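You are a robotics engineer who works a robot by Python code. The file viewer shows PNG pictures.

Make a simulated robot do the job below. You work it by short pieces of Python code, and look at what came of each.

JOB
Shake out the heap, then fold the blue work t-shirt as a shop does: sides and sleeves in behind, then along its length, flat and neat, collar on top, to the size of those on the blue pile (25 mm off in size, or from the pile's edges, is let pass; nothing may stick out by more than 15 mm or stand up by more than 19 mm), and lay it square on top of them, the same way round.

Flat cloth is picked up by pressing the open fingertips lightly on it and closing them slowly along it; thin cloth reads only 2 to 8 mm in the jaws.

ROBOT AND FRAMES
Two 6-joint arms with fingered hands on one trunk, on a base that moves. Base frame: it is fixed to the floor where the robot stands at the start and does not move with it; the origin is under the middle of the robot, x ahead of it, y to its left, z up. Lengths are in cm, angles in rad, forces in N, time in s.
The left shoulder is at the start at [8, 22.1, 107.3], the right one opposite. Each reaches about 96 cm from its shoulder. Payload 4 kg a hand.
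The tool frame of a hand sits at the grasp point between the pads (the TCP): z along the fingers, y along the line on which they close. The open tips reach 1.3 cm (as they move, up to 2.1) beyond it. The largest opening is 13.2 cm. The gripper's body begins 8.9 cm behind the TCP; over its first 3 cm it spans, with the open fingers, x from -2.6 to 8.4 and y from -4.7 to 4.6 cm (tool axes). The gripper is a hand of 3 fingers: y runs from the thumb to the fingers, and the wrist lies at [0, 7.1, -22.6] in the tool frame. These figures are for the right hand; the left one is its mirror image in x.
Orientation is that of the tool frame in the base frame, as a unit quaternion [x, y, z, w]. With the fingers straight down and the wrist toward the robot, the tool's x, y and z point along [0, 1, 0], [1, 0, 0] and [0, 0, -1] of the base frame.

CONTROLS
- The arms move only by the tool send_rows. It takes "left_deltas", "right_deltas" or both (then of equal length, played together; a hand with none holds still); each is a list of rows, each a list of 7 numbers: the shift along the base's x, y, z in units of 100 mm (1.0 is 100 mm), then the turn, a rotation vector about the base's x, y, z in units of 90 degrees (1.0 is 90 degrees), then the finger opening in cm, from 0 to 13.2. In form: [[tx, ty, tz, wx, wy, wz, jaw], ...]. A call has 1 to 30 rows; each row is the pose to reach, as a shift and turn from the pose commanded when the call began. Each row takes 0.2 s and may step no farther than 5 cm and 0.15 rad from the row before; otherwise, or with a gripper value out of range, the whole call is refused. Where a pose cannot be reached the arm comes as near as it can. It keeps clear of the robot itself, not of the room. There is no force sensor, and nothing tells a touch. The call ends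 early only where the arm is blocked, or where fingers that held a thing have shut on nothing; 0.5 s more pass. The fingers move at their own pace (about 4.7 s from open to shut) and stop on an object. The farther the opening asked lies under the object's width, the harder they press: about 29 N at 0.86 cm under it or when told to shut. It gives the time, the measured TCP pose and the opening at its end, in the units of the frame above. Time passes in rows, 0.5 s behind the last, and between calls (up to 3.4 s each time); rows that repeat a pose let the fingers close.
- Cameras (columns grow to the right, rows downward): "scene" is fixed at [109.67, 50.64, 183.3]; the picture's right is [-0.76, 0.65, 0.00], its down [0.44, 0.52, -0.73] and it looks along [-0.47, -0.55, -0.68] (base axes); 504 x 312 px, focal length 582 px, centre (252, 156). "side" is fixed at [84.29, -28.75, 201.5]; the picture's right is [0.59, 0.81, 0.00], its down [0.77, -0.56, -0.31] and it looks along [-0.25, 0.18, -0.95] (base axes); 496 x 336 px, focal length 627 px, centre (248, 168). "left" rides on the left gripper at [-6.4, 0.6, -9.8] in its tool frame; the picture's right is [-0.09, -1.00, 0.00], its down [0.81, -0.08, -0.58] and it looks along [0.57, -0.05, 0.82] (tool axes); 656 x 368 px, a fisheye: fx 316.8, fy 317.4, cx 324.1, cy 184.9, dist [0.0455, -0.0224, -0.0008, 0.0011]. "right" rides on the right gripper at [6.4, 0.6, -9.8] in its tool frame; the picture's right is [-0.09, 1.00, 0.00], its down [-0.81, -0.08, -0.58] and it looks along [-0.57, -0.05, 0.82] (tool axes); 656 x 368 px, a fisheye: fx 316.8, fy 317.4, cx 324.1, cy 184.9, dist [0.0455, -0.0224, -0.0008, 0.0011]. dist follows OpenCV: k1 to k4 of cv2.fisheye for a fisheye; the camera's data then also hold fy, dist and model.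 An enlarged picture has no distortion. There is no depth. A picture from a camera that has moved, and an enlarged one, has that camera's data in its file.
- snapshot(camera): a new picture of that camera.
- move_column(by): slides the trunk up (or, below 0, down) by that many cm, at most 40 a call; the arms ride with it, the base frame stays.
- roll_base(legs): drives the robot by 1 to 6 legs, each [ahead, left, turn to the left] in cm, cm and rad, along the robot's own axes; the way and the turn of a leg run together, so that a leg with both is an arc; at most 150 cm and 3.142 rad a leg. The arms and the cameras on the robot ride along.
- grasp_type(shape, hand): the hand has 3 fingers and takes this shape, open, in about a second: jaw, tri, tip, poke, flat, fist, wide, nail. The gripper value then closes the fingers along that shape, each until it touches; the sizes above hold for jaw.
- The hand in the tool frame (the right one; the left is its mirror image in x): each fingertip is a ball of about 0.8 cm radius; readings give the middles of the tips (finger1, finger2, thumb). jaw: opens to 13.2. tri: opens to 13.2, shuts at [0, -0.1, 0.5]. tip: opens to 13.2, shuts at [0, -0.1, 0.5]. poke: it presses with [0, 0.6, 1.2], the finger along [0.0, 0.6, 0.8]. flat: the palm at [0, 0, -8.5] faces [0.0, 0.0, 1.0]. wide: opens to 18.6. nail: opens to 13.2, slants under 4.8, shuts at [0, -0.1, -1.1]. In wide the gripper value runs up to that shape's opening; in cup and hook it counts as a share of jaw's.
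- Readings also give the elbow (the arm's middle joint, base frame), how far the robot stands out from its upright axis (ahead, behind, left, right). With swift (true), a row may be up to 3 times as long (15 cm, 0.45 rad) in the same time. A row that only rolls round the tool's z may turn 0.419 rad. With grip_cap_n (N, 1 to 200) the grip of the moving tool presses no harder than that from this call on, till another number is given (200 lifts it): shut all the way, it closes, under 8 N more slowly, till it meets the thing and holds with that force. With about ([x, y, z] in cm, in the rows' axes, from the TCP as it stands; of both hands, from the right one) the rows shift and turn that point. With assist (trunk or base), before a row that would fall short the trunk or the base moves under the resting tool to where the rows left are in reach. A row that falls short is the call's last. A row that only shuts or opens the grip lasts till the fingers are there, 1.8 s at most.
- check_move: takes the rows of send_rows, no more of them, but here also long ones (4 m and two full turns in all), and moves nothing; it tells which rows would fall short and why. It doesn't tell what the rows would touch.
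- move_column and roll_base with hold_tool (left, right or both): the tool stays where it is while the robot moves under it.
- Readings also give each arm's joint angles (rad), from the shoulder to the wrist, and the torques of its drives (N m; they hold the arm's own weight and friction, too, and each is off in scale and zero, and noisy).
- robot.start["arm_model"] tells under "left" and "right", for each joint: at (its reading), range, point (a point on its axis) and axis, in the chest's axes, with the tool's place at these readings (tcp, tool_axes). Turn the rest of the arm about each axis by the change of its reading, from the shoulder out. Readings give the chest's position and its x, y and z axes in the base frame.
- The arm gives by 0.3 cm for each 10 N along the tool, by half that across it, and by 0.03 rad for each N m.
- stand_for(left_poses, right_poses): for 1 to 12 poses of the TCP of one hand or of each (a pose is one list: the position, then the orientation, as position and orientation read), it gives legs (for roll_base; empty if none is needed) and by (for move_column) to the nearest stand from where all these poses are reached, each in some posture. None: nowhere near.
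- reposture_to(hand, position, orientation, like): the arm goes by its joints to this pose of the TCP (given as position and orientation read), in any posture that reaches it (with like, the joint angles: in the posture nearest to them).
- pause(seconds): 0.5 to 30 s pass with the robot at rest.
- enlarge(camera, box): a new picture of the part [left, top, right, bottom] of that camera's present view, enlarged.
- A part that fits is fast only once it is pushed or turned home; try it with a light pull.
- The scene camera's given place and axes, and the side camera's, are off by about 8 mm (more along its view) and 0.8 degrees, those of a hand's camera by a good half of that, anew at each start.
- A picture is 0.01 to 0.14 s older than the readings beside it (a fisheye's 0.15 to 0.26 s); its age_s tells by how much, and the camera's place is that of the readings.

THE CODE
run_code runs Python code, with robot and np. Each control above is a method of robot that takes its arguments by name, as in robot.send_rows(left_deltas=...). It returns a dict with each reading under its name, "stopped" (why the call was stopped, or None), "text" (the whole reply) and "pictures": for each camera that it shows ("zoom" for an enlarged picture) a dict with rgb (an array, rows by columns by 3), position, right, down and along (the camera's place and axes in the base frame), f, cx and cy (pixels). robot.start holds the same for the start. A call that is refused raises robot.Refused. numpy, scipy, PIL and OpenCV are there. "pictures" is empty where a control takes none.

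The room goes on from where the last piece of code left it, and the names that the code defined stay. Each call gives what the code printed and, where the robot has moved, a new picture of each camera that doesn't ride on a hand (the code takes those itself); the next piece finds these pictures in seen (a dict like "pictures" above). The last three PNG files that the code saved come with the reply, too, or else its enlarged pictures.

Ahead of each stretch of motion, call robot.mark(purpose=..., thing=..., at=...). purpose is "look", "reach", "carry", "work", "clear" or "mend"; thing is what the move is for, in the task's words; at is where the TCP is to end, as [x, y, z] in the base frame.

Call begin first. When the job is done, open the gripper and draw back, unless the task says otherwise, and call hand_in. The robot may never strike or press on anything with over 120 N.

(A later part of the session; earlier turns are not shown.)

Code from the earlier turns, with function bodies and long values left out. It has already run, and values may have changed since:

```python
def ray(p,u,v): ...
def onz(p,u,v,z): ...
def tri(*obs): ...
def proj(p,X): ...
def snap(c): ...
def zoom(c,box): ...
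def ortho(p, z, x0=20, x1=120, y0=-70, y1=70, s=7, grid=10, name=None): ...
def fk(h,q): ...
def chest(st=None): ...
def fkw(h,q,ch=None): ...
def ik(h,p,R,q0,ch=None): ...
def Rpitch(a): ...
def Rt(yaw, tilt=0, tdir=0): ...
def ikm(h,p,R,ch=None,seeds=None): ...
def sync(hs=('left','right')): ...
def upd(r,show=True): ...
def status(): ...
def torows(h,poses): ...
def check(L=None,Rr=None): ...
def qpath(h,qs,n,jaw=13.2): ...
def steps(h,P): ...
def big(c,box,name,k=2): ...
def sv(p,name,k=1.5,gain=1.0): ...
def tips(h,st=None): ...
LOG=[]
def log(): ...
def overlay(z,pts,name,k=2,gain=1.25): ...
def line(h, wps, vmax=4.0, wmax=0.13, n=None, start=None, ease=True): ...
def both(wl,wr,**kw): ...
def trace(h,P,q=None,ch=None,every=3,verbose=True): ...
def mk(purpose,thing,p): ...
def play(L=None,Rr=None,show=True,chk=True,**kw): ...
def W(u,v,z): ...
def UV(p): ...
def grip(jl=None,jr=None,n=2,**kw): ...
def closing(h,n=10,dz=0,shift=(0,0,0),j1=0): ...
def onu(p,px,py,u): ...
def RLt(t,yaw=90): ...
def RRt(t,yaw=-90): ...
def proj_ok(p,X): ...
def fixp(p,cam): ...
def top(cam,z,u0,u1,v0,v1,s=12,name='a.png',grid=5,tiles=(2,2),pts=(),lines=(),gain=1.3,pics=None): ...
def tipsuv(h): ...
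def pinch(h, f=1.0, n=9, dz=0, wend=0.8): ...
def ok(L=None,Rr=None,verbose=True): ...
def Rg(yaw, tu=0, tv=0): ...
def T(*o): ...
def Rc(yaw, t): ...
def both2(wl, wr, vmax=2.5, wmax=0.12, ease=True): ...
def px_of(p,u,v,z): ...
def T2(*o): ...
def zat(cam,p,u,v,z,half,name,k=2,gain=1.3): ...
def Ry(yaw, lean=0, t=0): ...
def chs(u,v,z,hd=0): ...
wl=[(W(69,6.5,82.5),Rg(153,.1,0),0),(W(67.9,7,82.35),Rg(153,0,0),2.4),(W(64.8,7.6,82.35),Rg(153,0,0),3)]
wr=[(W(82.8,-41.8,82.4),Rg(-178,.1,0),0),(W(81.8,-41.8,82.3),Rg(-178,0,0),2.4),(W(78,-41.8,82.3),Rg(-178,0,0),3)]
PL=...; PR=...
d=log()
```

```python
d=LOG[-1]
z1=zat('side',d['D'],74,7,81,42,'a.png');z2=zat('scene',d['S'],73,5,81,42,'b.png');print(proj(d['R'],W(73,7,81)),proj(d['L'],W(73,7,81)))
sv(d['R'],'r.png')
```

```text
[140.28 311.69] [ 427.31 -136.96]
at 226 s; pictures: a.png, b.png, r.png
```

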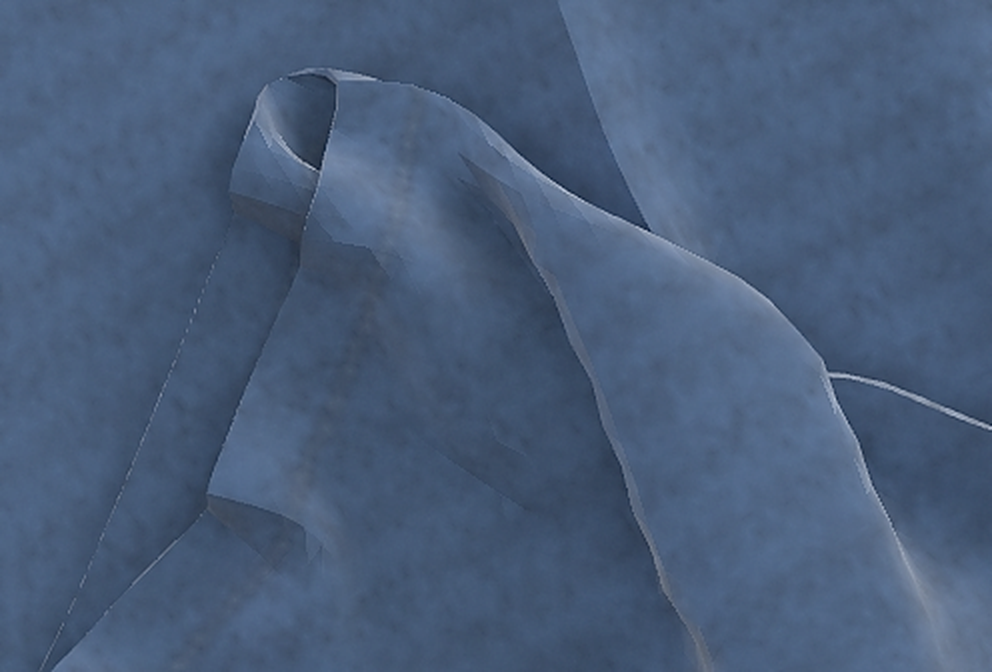

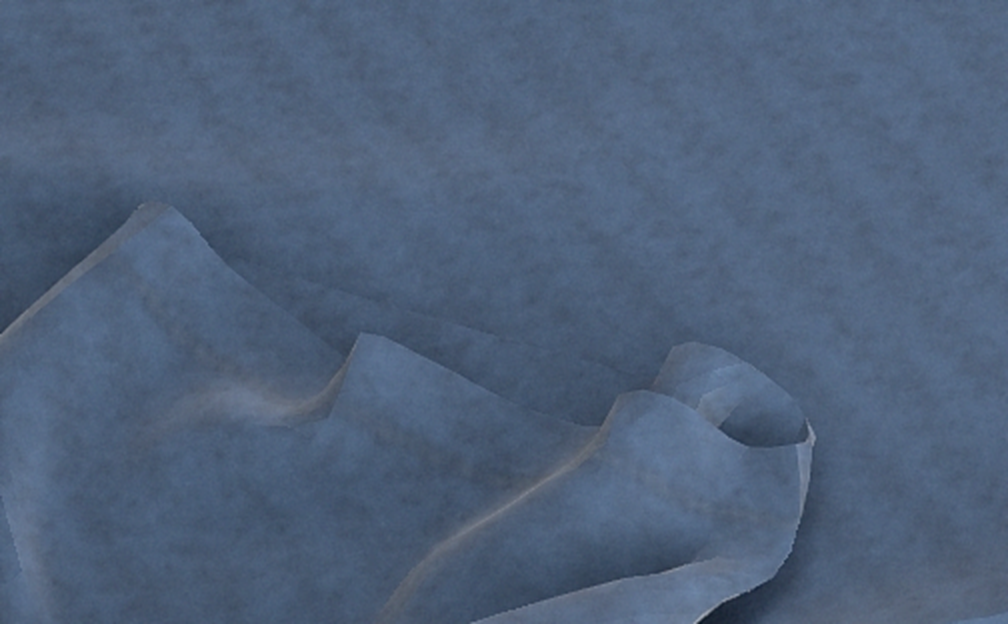

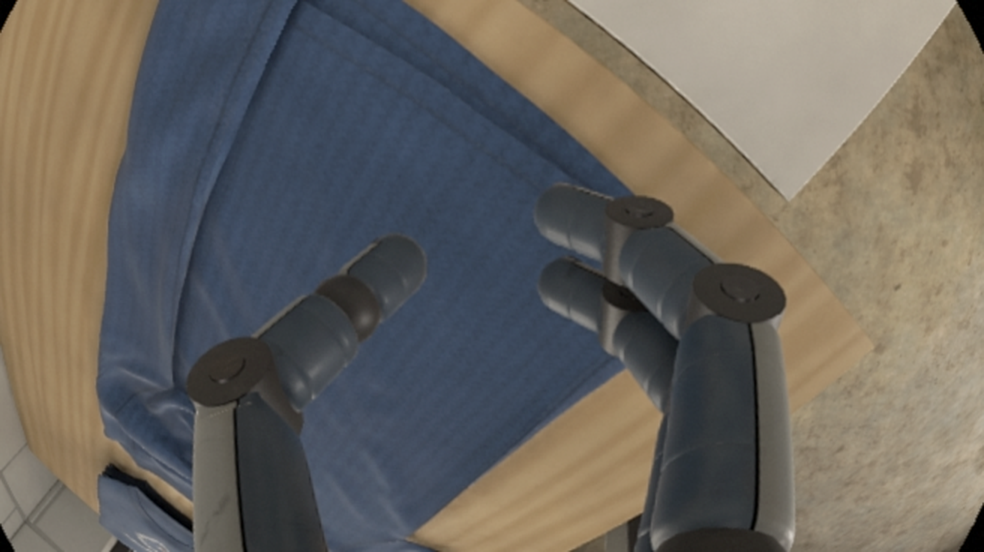

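```python
RL=Ry(163,.01)
mk('work','smooth the back of the blue work t-shirt',W(77,21.7,81.4))
PL=line('left',[(W(68,16,89),Rg(140,.05,0),6),(W(76.6,19.5,84),RL,7.5),(W(76.7,19.6,81.35),RL,7.5)],vmax=3);trace('left',PL)
r=play(PL+[PL[-1]]);print(tipsuv('left'))
r=play(line('left',[(W(76.8,21.6,81.35),RL,7.5)],n=5));print(tipsuv('left'))
d=log();sv(d['L'],'l.png');P0=top('side',81,50,97,-10,30,s=20,name='b.png',tiles=(2,2))
```

```text
left worst 0.0 qend [ 0.    0.24  0.    1.59  0.2  -1.17  2.83] []
left [78.59, 9.73, 81.6] w 7.48 q [ 0.    0.23  0.    1.61  0.2  -1.18  2.84] cmd [78.56  9.73 81.35]
right [60.33, -47.99, 94.09] w 2.88 q [ 0.59  0.16  0.    2.05  0.79 -1.73  2.13] cmd [ 60.4  -48.04  94.  ]
t 229.4 chest [15.57, -2.33, 134.26] base [15.52, -2.32, -0.132]
[[72.75 22.04 81.15]
 [72.05 19.76 81.17]
 [81.21 18.29 81.19]]
left [78.95, 11.62, 81.58] w 7.5 q [ 0.05  0.24  0.    1.61  0.23 -1.19  2.79] cmd [78.92 11.7  81.35]
right [60.33, -48.02, 94.08] w 2.88 q [ 0.59  0.16  0.    2.05  0.79 -1.73  2.13] cmd [ 60.4  -48.04  94.  ]
t 230.8 chest [15.54, -2.36, 134.25] base [15.52, -2.33, -0.132]
[[72.87 23.96 81.12]
 [72.17 21.68 81.15]
 [81.32 20.17 81.15]]
at 231 s; pictures: scene, side, l.png, b.png
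```

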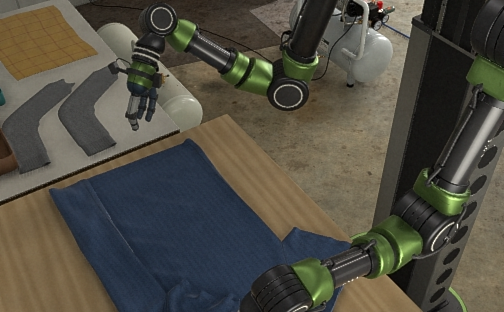

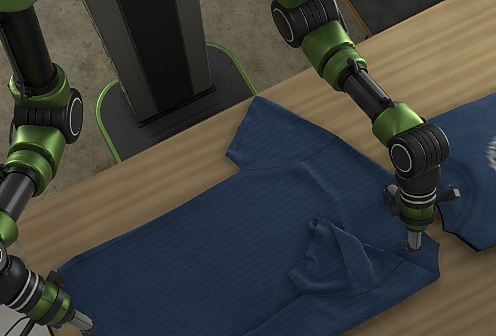

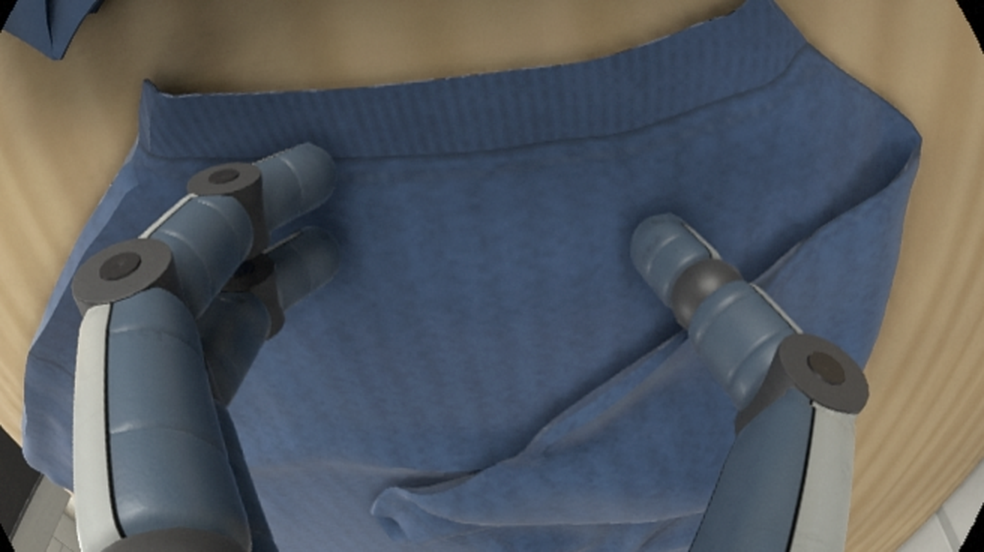

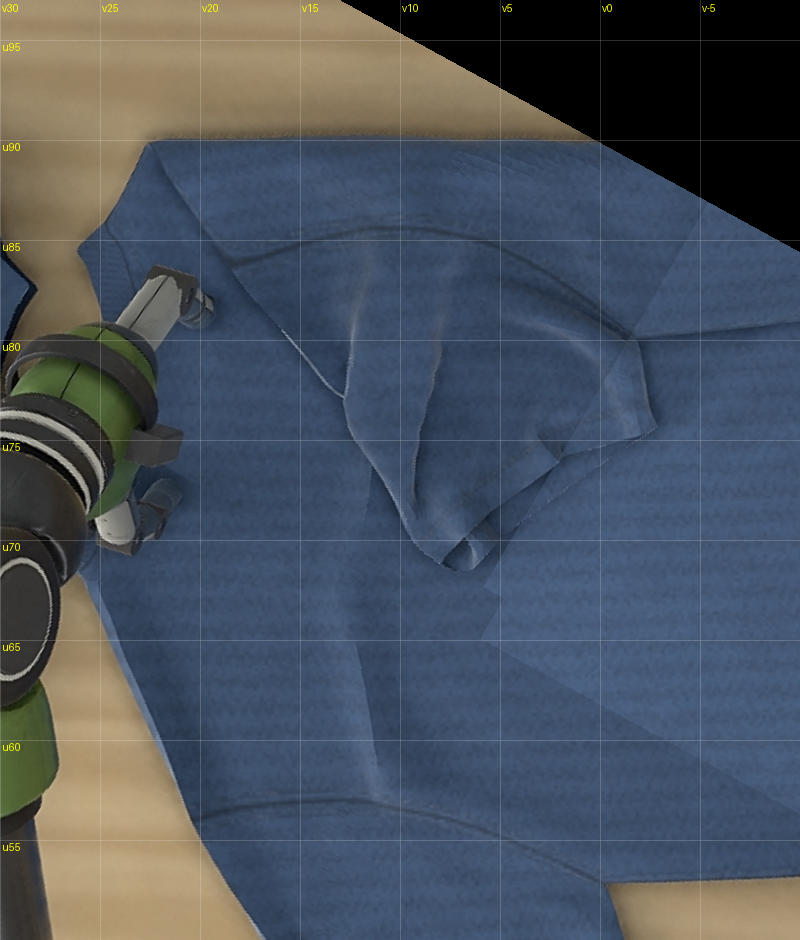

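```python
RL=Ry(124,-.02)
mk('work','smooth the far sleeve of the blue work t-shirt',W(71.3,13,82.3))
PL=line('left',[(W(76.3,20.5,84.5),Ry(155,0),6),(W(72.7,11,85),RL,2.8),(W(72.6,10.8,82.05),RL,2.6)],vmax=1.8);trace('left',PL)
r=play(PL);print(tipsuv('left'));d=log();sv(d['L'],'a.png')
r=play(pinch('left',0,n=6),chk=False);d=log();sv(d['L'],'b.png')
```

```text
left worst 0.0 qend [-0.1   0.2   0.    1.66  0.54 -1.38  2.3 ] []
left [73.4, 1.55, 82.08] w 2.6 q [-0.1   0.2   0.    1.67  0.54 -1.39  2.3 ] cmd [73.38  1.52 82.05]
right [60.36, -47.99, 94.08] w 2.88 q [ 0.59  0.16  0.    2.05  0.79 -1.73  2.13] cmd [ 60.4  -48.04  94.  ]
t 234.5 chest [15.6, -2.32, 134.25] base [15.52, -2.32, -0.132]
[[72.47 13.24 81.41]
 [70.46 11.95 81.5 ]
 [73.88  9.07 81.67]]
left [73.41, 1.55, 82.08] w 0.0 q [-0.1   0.2   0.    1.67  0.54 -1.39  2.3 ] cmd [73.38  1.52 82.05]
right [60.37, -47.99, 94.07] w 2.88 q [ 0.59  0.16  0.    2.05  0.79 -1.73  2.13] cmd [ 60.4  -48.04  94.  ]
t 237.9 chest [15.61, -2.33, 134.25] base [15.52, -2.32, -0.132]
at 238 s; pictures: scene, side, a.png, b.png
```

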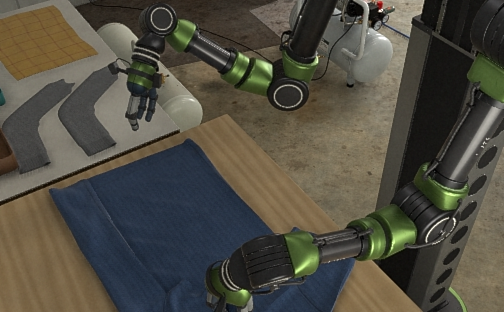

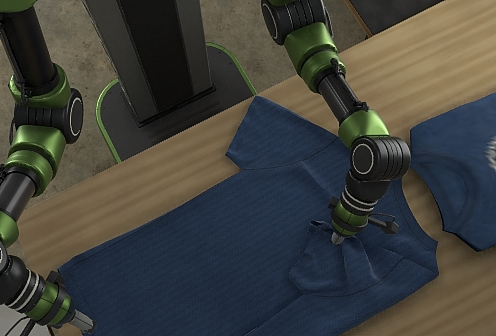

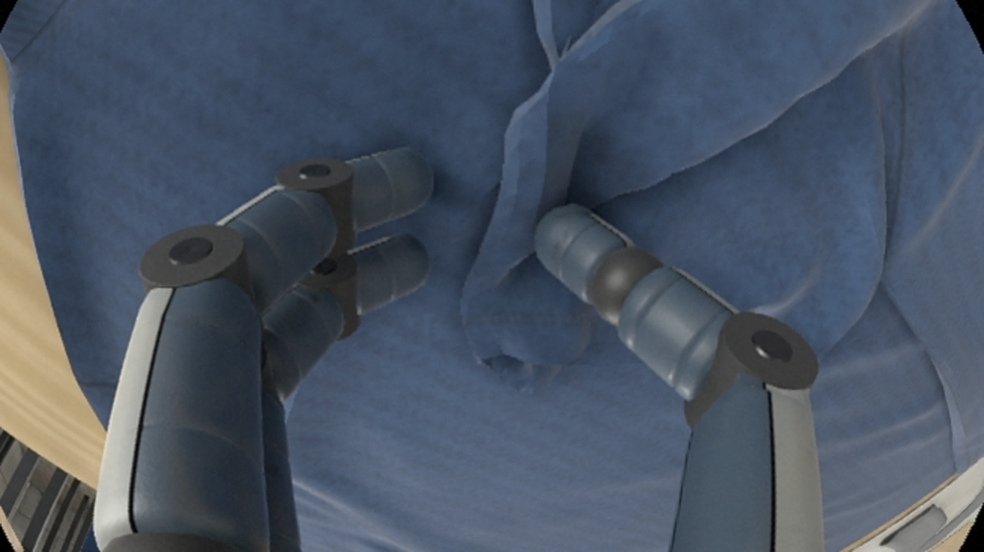

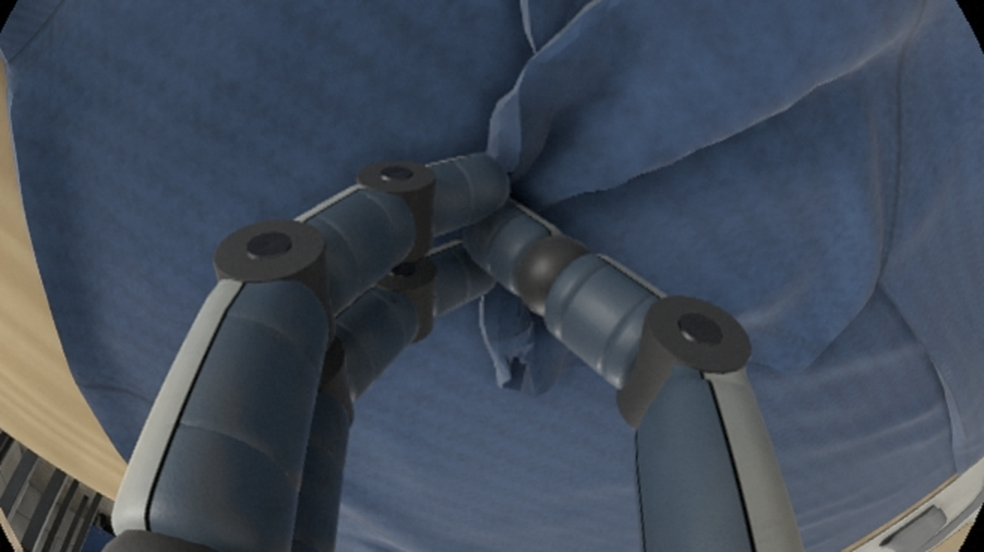

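```python
r=play(line('left',[(W(71.2,13.5,82.5),RL,0)],n=6));d=log();sv(d['L'],'a.png')
_=top('side',81,62,97,-10,30,s=24,name='b.png',tiles=(2,2))
```

```text
left [72.34, 4.39, 82.54] w 0.0 q [-0.04  0.16  0.    1.74  0.56 -1.44  2.26] cmd [72.34  4.37 82.5 ]
right [60.37, -47.99, 94.07] w 2.88 q [ 0.59  0.16  0.    2.05  0.79 -1.73  2.13] cmd [ 60.4  -48.04  94.  ]
t 241.0 chest [15.6, -2.32, 134.25] base [15.52, -2.32, -0.132]
at 241 s; pictures: scene, side, a.png, b.png
```

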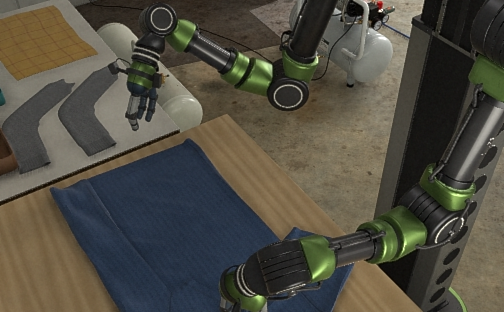

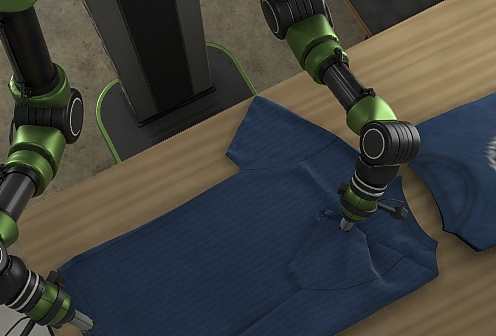

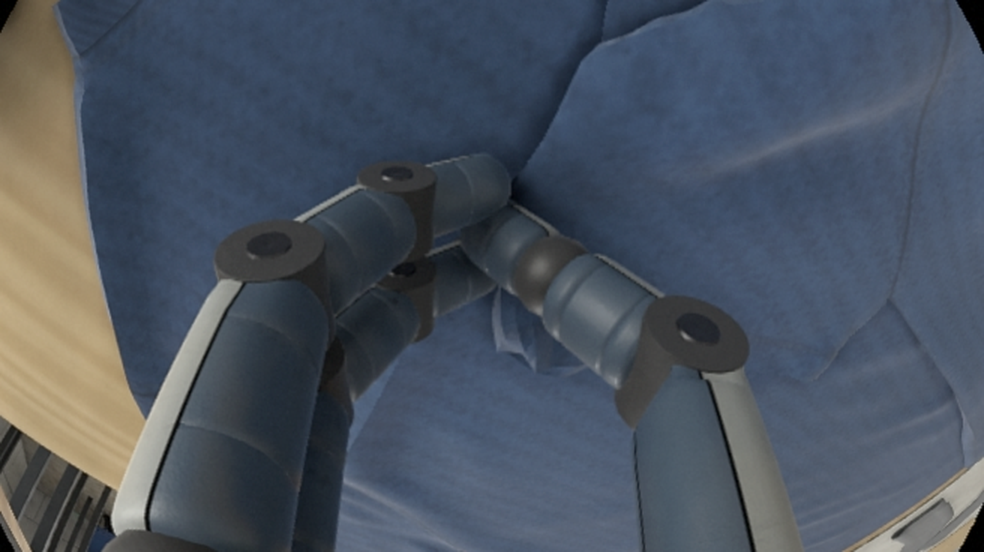

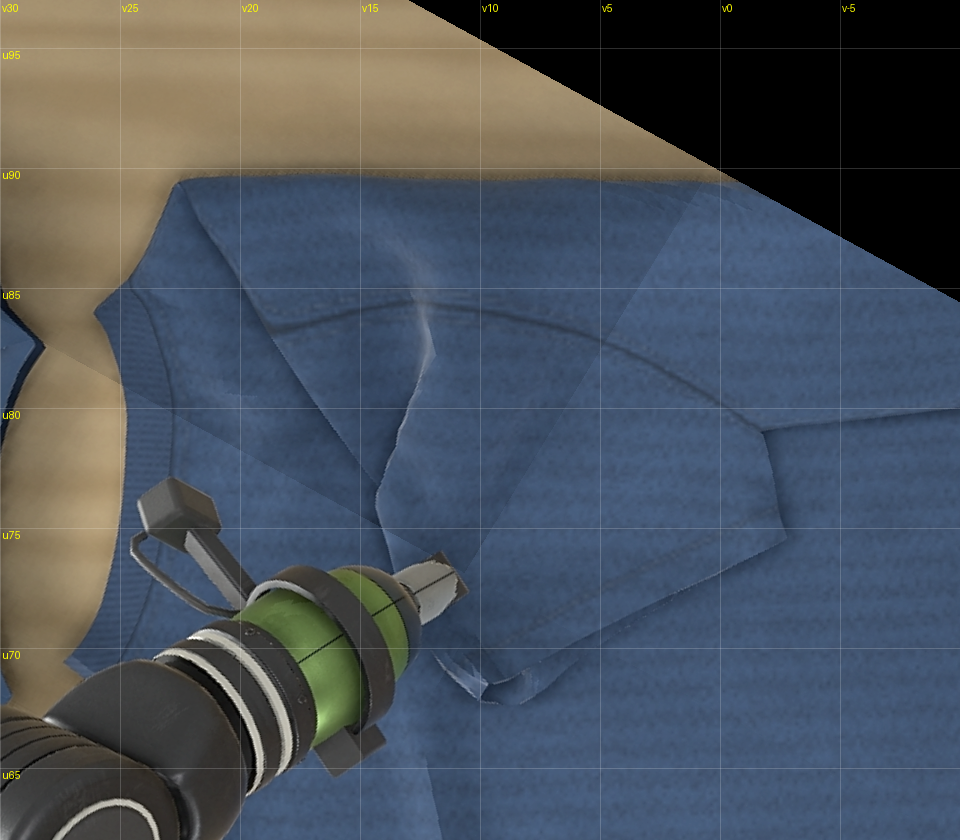

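```python
mk('reach','near cuff and hem corner of the blue work t-shirt',W(41,10,86))
PL=line('left',[(W(71,13.9,82.2),RL,0),(W(70.4,14.8,82.2),RL,2.2)],n=6,ease=False)
r=play(PL,show=False)
PL,PR=both2([(W(69.8,15.3,86),Ry(120,0),2.5),(W(55,12.5,90),Rg(75,.22,.08),2.5),(W(42,10.5,86),Rg(42,.2,.12),2.5)],[(W(64,-40,93),Rg(-145,.15,0),3),(W(58,-40.3,90),Rg(-162,.08,0),2.8),(W(54,-40.4,86.5),Ry(-178,0),2.6)],vmax=3)
trace('left',PL);trace('right',PR)
if ok(PL,PR):
    r=play(PL,PR);d=log();P0=top('side',80.6,35,97,-47,30,s=13,name='b.png',tiles=(3,2));_=top('left',80.4,35,52,0,20,s=36,name='a.png');_=top('right',80.4,46,63,-47,-27,s=36,name='c.png')
```

```text
left worst 1.41 qend [-0.48 -0.46  0.    2.43  0.49 -2.01  1.42] [(12, np.float64(0.9)), (15, np.float64(1.4)), (17, np.float64(1.2))]
right worst 0.0 qend [ 0.65 -0.16  0.    2.21  0.42 -1.49  2.54] []
['left hand would fall short: row 13, 14, 15, 16, 17, 18 (row 13: joint 5 at its end (1 is at the shoulder); short by 2.0 cm and 0.105 rad; the last pose is in reach with t']
at 243 s; pictures: scene, side
```

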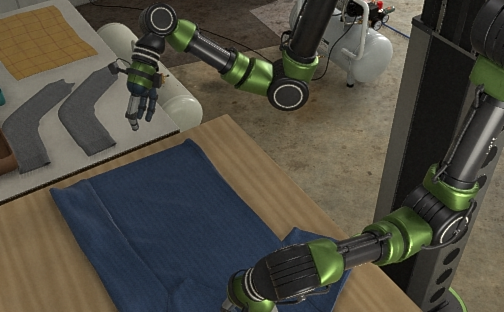

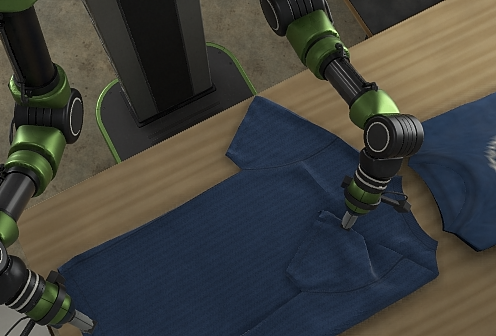

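```python
c0,C0=chest()
tests=[((40.4,9.8,81.4),Ry(40,0,.1)),((40.4,9.8,81.4),Ry(45,0,.1)),((40.4,9.8,81.4),Ry(45,0,.25)),((42,10,86),Rg(45,.25,0)),((46,9.5,93),Rg(45,.5,.1)),((62.3,9,102),Rg(45,.7,.1)),((77,9,95),Rg(45,.6,0)),((82.5,8.8,83),Rg(45,.4,0)),((85,8.8,82.3),Ry(45,0,.35))]
for dz in(8,12,16):
    print(dz)
    for p,R in tests:
        q,e=ik('left',W(*p),R,[0,.1,0,1.6,.6,-1.6,1.],(c0+[0,0,dz],C0));print('  ',p,q,round(e,1))
```

```text
8
   (40.4, 9.8, 81.4) [-0.26 -0.45  0.    2.04  0.65 -1.9   1.05] 0.0
   (40.4, 9.8, 81.4) [-0.25 -0.46  0.    2.05  0.67 -1.84  1.11] 0.0
   (40.4, 9.8, 81.4) [-0.16 -0.54  0.    2.08  0.7  -1.77  0.92] 0.0
   (42, 10, 86) [-0.36 -0.52  0.    2.24  0.55 -1.77  1.18] 0.0
   (46, 9.5, 93) [-0.53 -0.51  0.    2.42  0.34 -1.72  1.31] 0.0
   (62.3, 9, 102) [-0.34 -0.09  0.    2.33  0.32 -1.93  1.14] 0.0
   (77, 9, 95) [-0.16  0.24  0.    1.73  0.47 -1.79  0.95] 0.0
   (82.5, 8.8, 83) [-0.14  0.5   0.    1.02  0.49 -1.58  0.82] 0.0
   (85, 8.8, 82.3) [-0.03  0.9   0.    0.21  0.71 -1.47  0.49] 0.1
12
   (40.4, 9.8, 81.4) [-0.26 -0.43  0.    1.91  0.63 -1.81  0.98] 0.0
   (40.4, 9.8, 81.4) [-0.25 -0.45  0.    1.92  0.65 -1.76  1.04] 0.0
   (40.4, 9.8, 81.4) [-0.16 -0.52  0.    1.95  0.69 -1.68  0.85] 0.0
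   (42, 10, 86) [-0.36 -0.52  0.    2.12  0.54 -1.67  1.12] 0.0
   (46, 9.5, 93) [-0.54 -0.53  0.    2.32  0.33 -1.6   1.27] 0.0
   (62.3, 9, 102) [-0.34 -0.15  0.    2.25  0.3  -1.8   1.1 ] 0.0
   (77, 9, 95) [-0.16  0.21  0.    1.65  0.46 -1.69  0.9 ] 0.0
   (82.5, 8.8, 83) [-0.14  0.54  0.    0.84  0.49 -1.45  0.75] 0.0
   (85, 8.8, 82.3) [-0.04  0.85  0.    0.21  0.72 -1.37  0.45] 1.7
16
   (40.4, 9.8, 81.4) [-0.26 -0.4   0.    1.78  0.62 -1.72  0.91] 0.0
   (40.4, 9.8, 81.4) [-0.25 -0.42  0.    1.79  0.64 -1.67  0.97] 0.0
   (40.4, 9.8, 81.4) [-0.16 -0.48  0.    1.81  0.69 -1.6   0.78] 0.0
   (42, 10, 86) [-0.36 -0.51  0.    2.    0.54 -1.57  1.07] 0.0
   (46, 9.5, 93) [-0.54 -0.54  0.    2.2   0.33 -1.49  1.23] 0.0
   (62.3, 9, 102) [-0.34 -0.19  0.    2.17  0.3  -1.68  1.06] 0.0
   (77, 9, 95) [-0.16  0.2   0.    1.55  0.45 -1.59  0.85] 0.0
   (82.5, 8.8, 83) [-0.14  0.63  0.    0.56  0.51 -1.28  0.66] 0.0
   (85, 8.8, 82.3) [-0.05  0.8   0.    0.21  0.73 -1.27  0.41] 3.5
at 243 s; pictures: none, as the robot has not moved
```

```python
r=upd(robot.move_column(by=9),False);sync()
PL,PR=both2([(W(55,12.5,90),Rg(80,.22,.03),2.5),(W(41.5,10.5,86),Rg(42,.2,0),2.5)],[(W(59,-40.3,94),Rg(-160,.1,0),2.8),(W(54,-40.4,86.5),Ry(-178,0),2.6)],vmax=3)
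trace('left',PL);trace('right',PR)
if ok(PL,PR):
    r=play(PL,PR);d=log();P0=top('side',80.6,35,97,-47,30,s=13,name='b.png',tiles=(3,2));_=top('left',80.4,35,52,0,20,s=36,name='a.png');_=top('right',80.4,46,63,-47,-27,s=36,name='c.png')
```

```text
left worst 0.0 qend [-0.33 -0.5   0.    2.2   0.56 -1.84  1.13] []
right worst 0.0 qend [ 0.65 -0.22  0.    1.99  0.45 -1.23  2.42] []
left [42.43, 5.21, 86.14] w 2.49 q [-0.33 -0.51  0.    2.21  0.56 -1.83  1.14] cmd [42.5   5.16 86.  ]
right [48.41, -46.9, 86.57] w 2.58 q [ 0.65 -0.22  0.    2.    0.45 -1.24  2.41] cmd [ 48.45 -46.91  86.5 ]
t 248.9 chest [15.41, -2.25, 143.26] base [15.52, -2.32, -0.132]
at 249 s; pictures: scene, side, b.png, a.png, c.png
```

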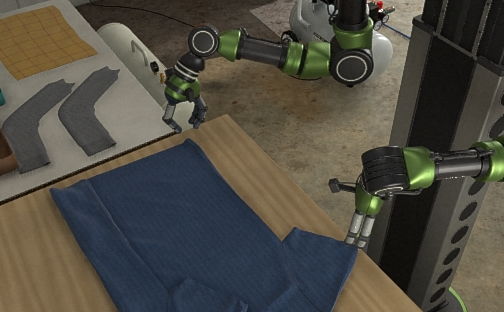

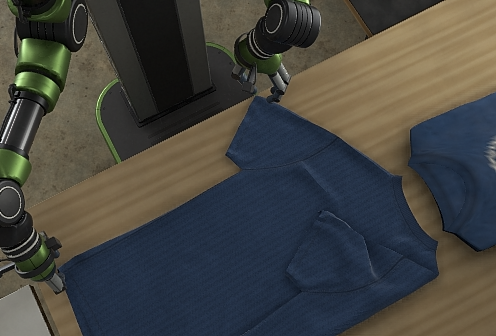

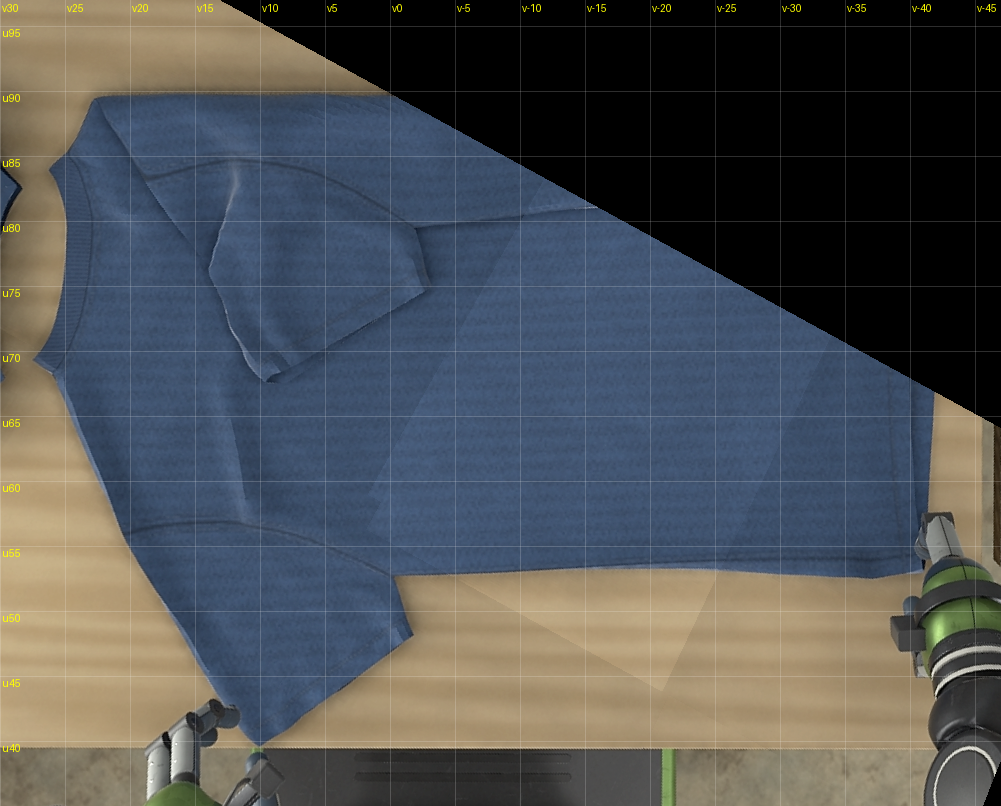

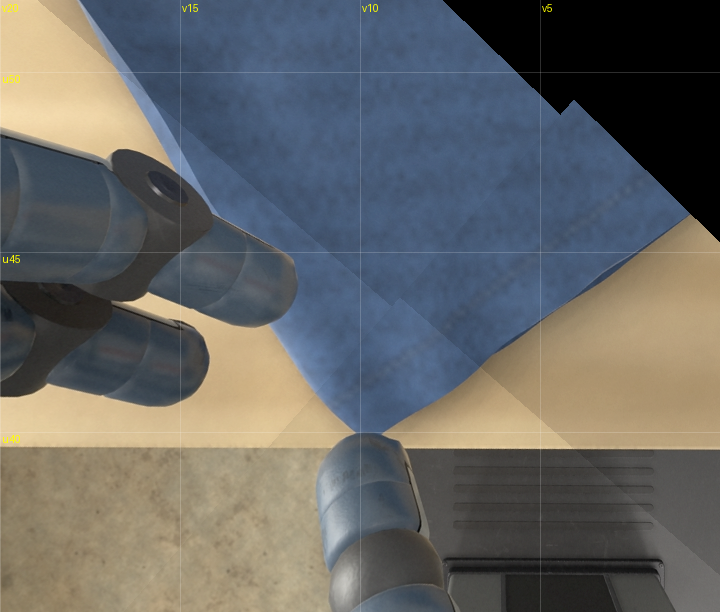

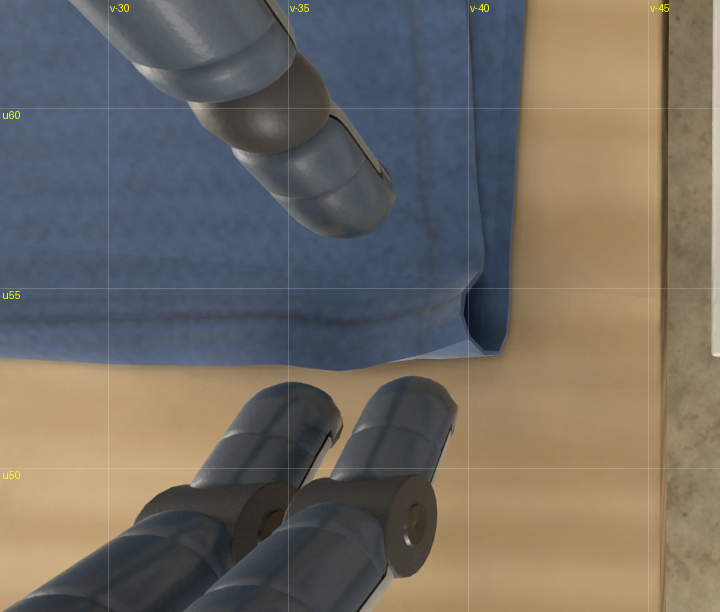

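```python
import inspect
status()
```

```text
left [42.43, 5.21, 86.14] w 2.49 q [-0.33 -0.51  0.    2.21  0.56 -1.83  1.14] cmd [42.5   5.16 86.  ]
right [48.41, -46.9, 86.57] w 2.58 q [ 0.65 -0.22  0.    2.    0.45 -1.24  2.41] cmd [ 48.45 -46.91  86.5 ]
t 248.9 chest [15.41, -2.25, 143.26] base [15.52, -2.32, -0.132]
at 249 s; pictures: none, as the robot has not moved
```

```python
P=top('side',80.6,35,100,-50,70,s=9,name='a.png')
sv(snap('left'),'b.png');sv(snap('right'),'c.png')
```

```text
at 249 s; pictures: a.png, b.png, c.png
```

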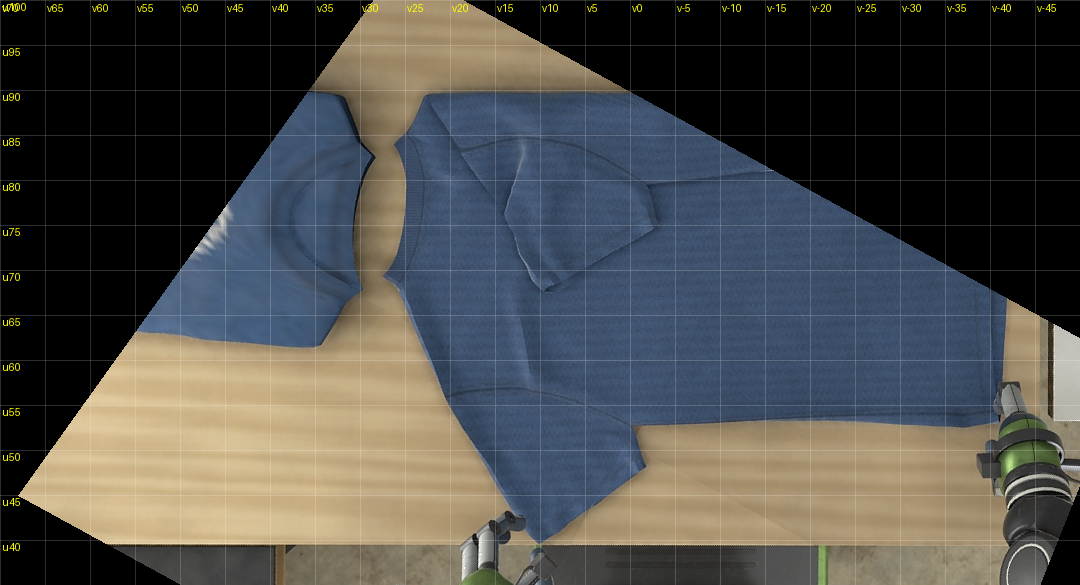

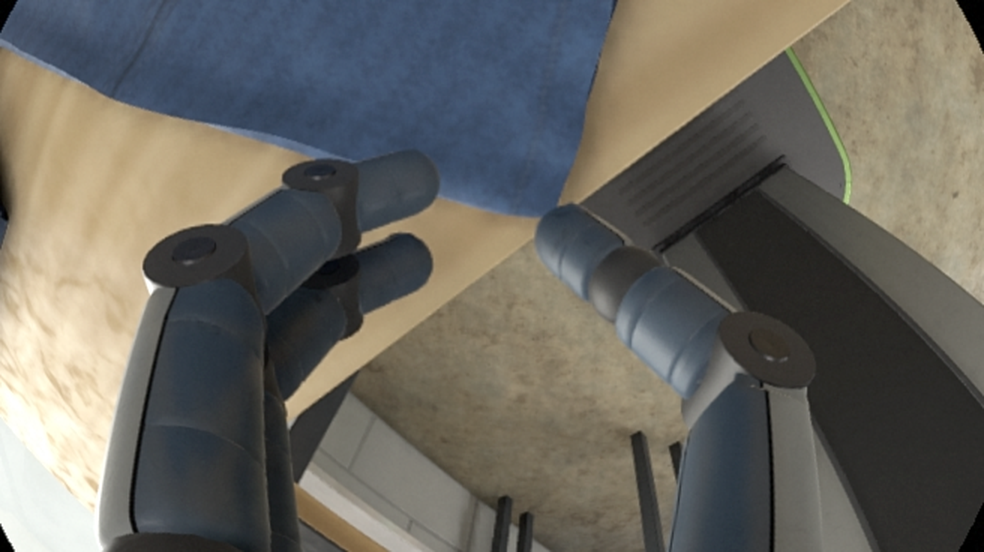

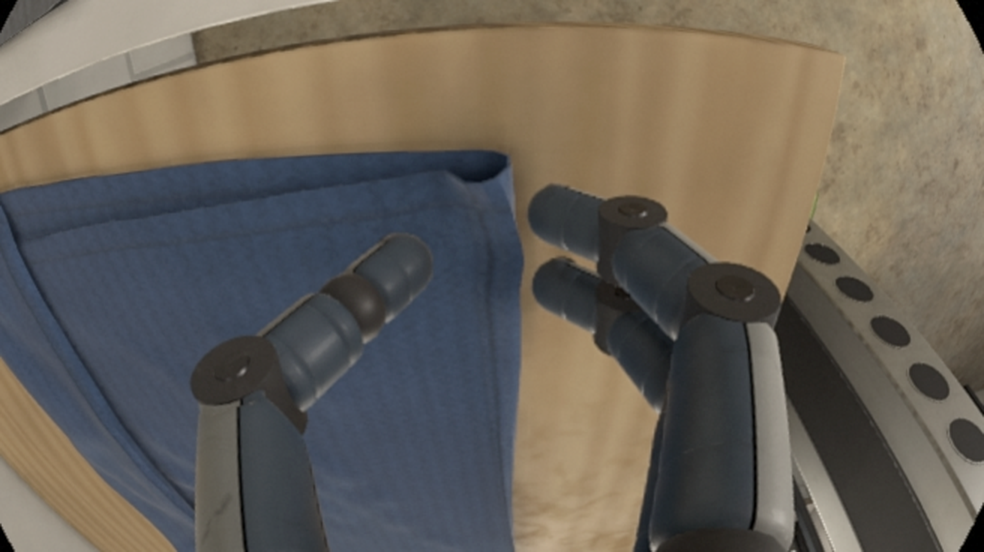

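```python
pl=W(41.5,8.9,81.35);pr=W(53.8,-39.0,81.35)
mk('reach','near cuff and hem corner of the blue work t-shirt',pl)
L,Rr=both2([(W(41.5,9.1,83),Ry(42,0,.06),2.5),(pl,Ry(42,0,.05),2.5)],[(W(53.8,-39.2,83),Ry(-178,0,0),2.6),(pr,Ry(-178,0,0),2.6)],vmax=1.5)
print(len(L),ok(L,Rr))
play(L,Rr)
print(tipsuv('left'),tipsuv('right'))
d=log();sv(d['L'],'b.png');sv(d['R'],'c.png')
```

```text
7 True
left [42.23, 3.59, 81.61] w 2.51 q [-0.31 -0.39  0.    1.99  0.65 -1.87  1.15] cmd [42.29  3.57 81.35]
right [48.44, -45.53, 81.62] w 2.58 q [ 0.62 -0.25  0.    1.88  0.46 -1.09  2.37] cmd [ 48.43 -45.5   81.35]
t 250.6 chest [15.4, -2.22, 143.28] base [15.52, -2.32, -0.132]
[[43.69  9.36 81.26]
 [42.18 11.08 81.05]
 [39.96  7.51 81.13]] [[ 51.74 -40.34  81.22]
 [ 51.61 -37.92  81.09]
 [ 56.06 -38.96  81.22]]
at 251 s; pictures: scene, side, b.png, c.png
```

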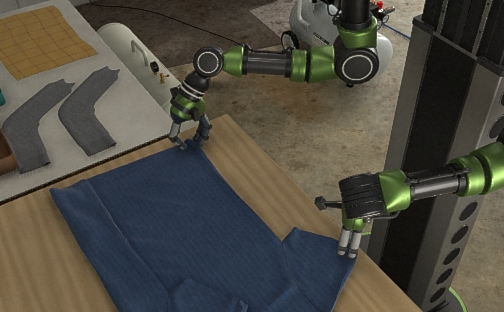

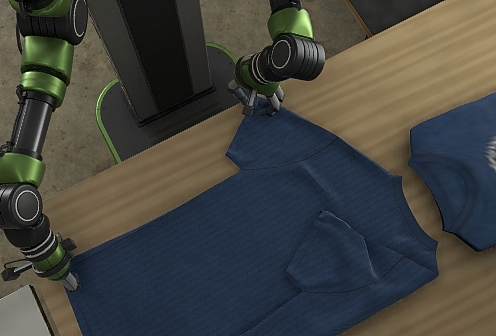

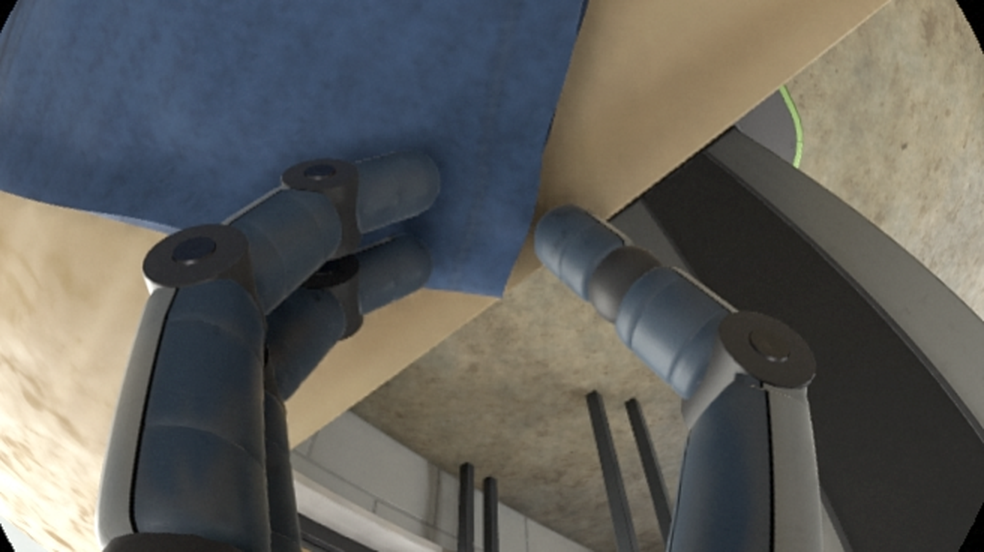

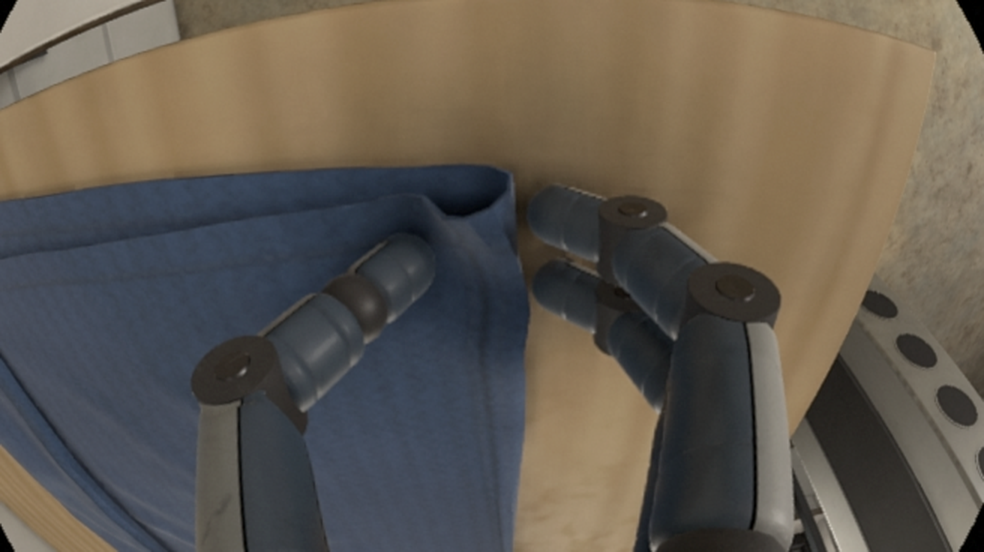

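```python
play(pinch('left',0,7),pinch('right',0,7),chk=False)
d=log();sv(d['L'],'b.png');sv(d['R'],'c.png')
```

```text
left [42.25, 3.58, 81.56] w 0.42 q [-0.31 -0.39  0.    1.99  0.65 -1.87  1.15] cmd [42.29  3.57 81.35]
right [48.39, -45.52, 81.41] w 1.04 q [ 0.62 -0.25  0.    1.87  0.46 -1.08  2.37] cmd [ 48.43 -45.5   81.35]
t 254.5 chest [15.43, -2.25, 143.26] base [15.52, -2.32, -0.132]
at 255 s; pictures: scene, side, b.png, c.png
```

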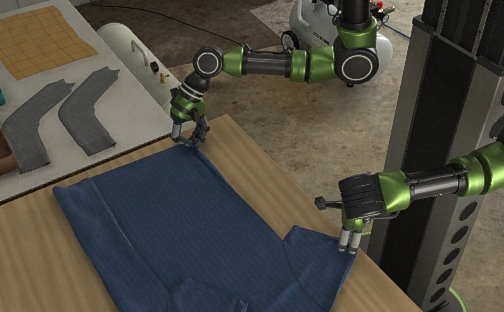

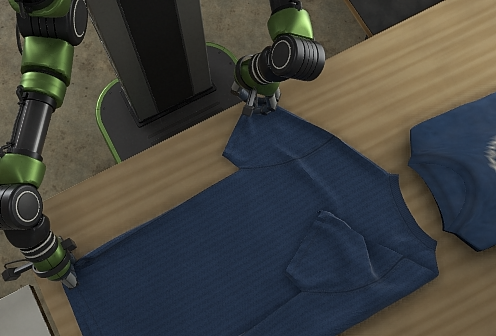

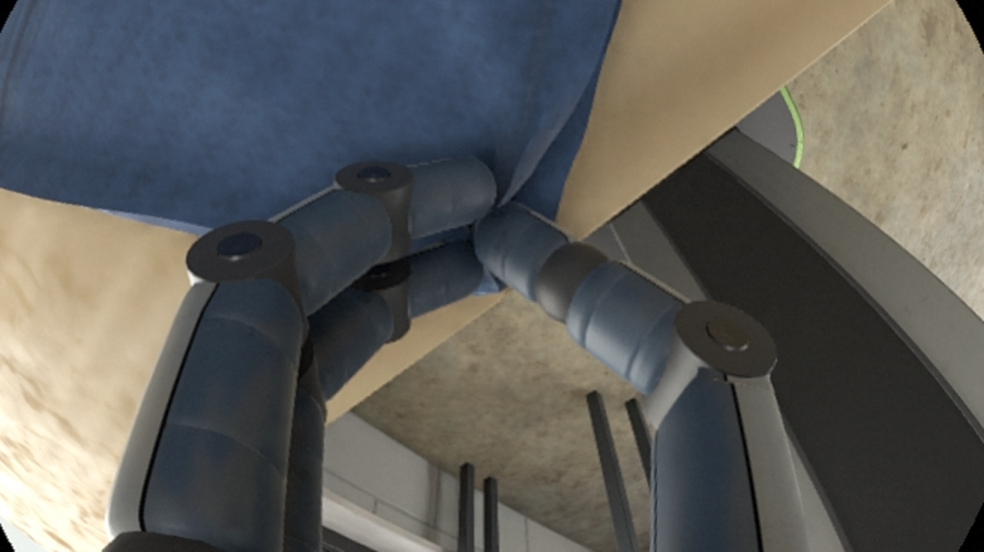

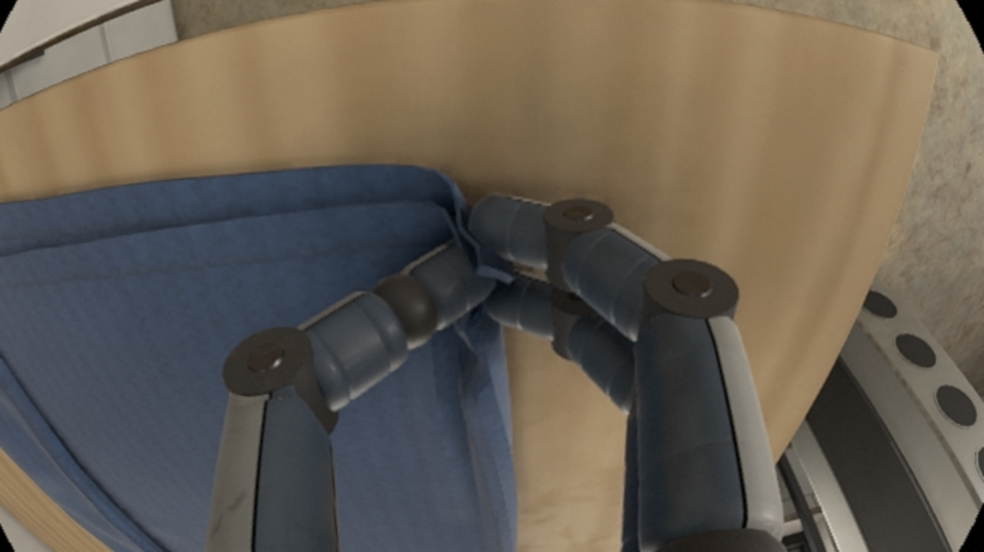

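```python
mk('work','fold the near side and sleeve of the blue work t-shirt in behind',W(81,8.8,83))
L,Rr=both2([(W(42.3,8.9,86),Rg(43,.25,.03),0),(W(46.5,8.9,93),Rg(45,.5,.1),0),(W(54,8.9,98.5),Rg(45,.62,.1),0),(W(62.3,8.9,100.5),Rg(45,.7,.1),0)],
           [(W(54.2,-39.1,83.3),Ry(-178,0,0),0),(W(55.8,-39.2,86.2),Ry(-178,0,0),0),(W(58.8,-39.3,88.3),Ry(-178,-.05,0),0),(W(62.3,-39.3,89.2),Ry(-178,-.1,0),0)],vmax=2.5)
print(len(L),ok(L,Rr))
play(L,Rr)
d=log();sv(d['L'],'b.png');sv(d['R'],'c.png')
P=top('side',80.6,35,100,-50,45,s=10,name='a.png')
```

```text
17 True
left [62.93, 0.89, 100.62] w 0.29 q [-0.34 -0.13  0.    2.29  0.31 -1.85  1.13] cmd [ 62.93   0.94 100.5 ]
right [56.78, -46.93, 89.18] w 1.02 q [ 0.52 -0.09  0.    1.93  0.43 -1.16  2.54] cmd [ 56.82 -46.87  89.2 ]
t 258.6 chest [15.5, -2.29, 143.27] base [15.52, -2.32, -0.132]
at 259 s; pictures: scene, side, b.png, c.png, a.png
```

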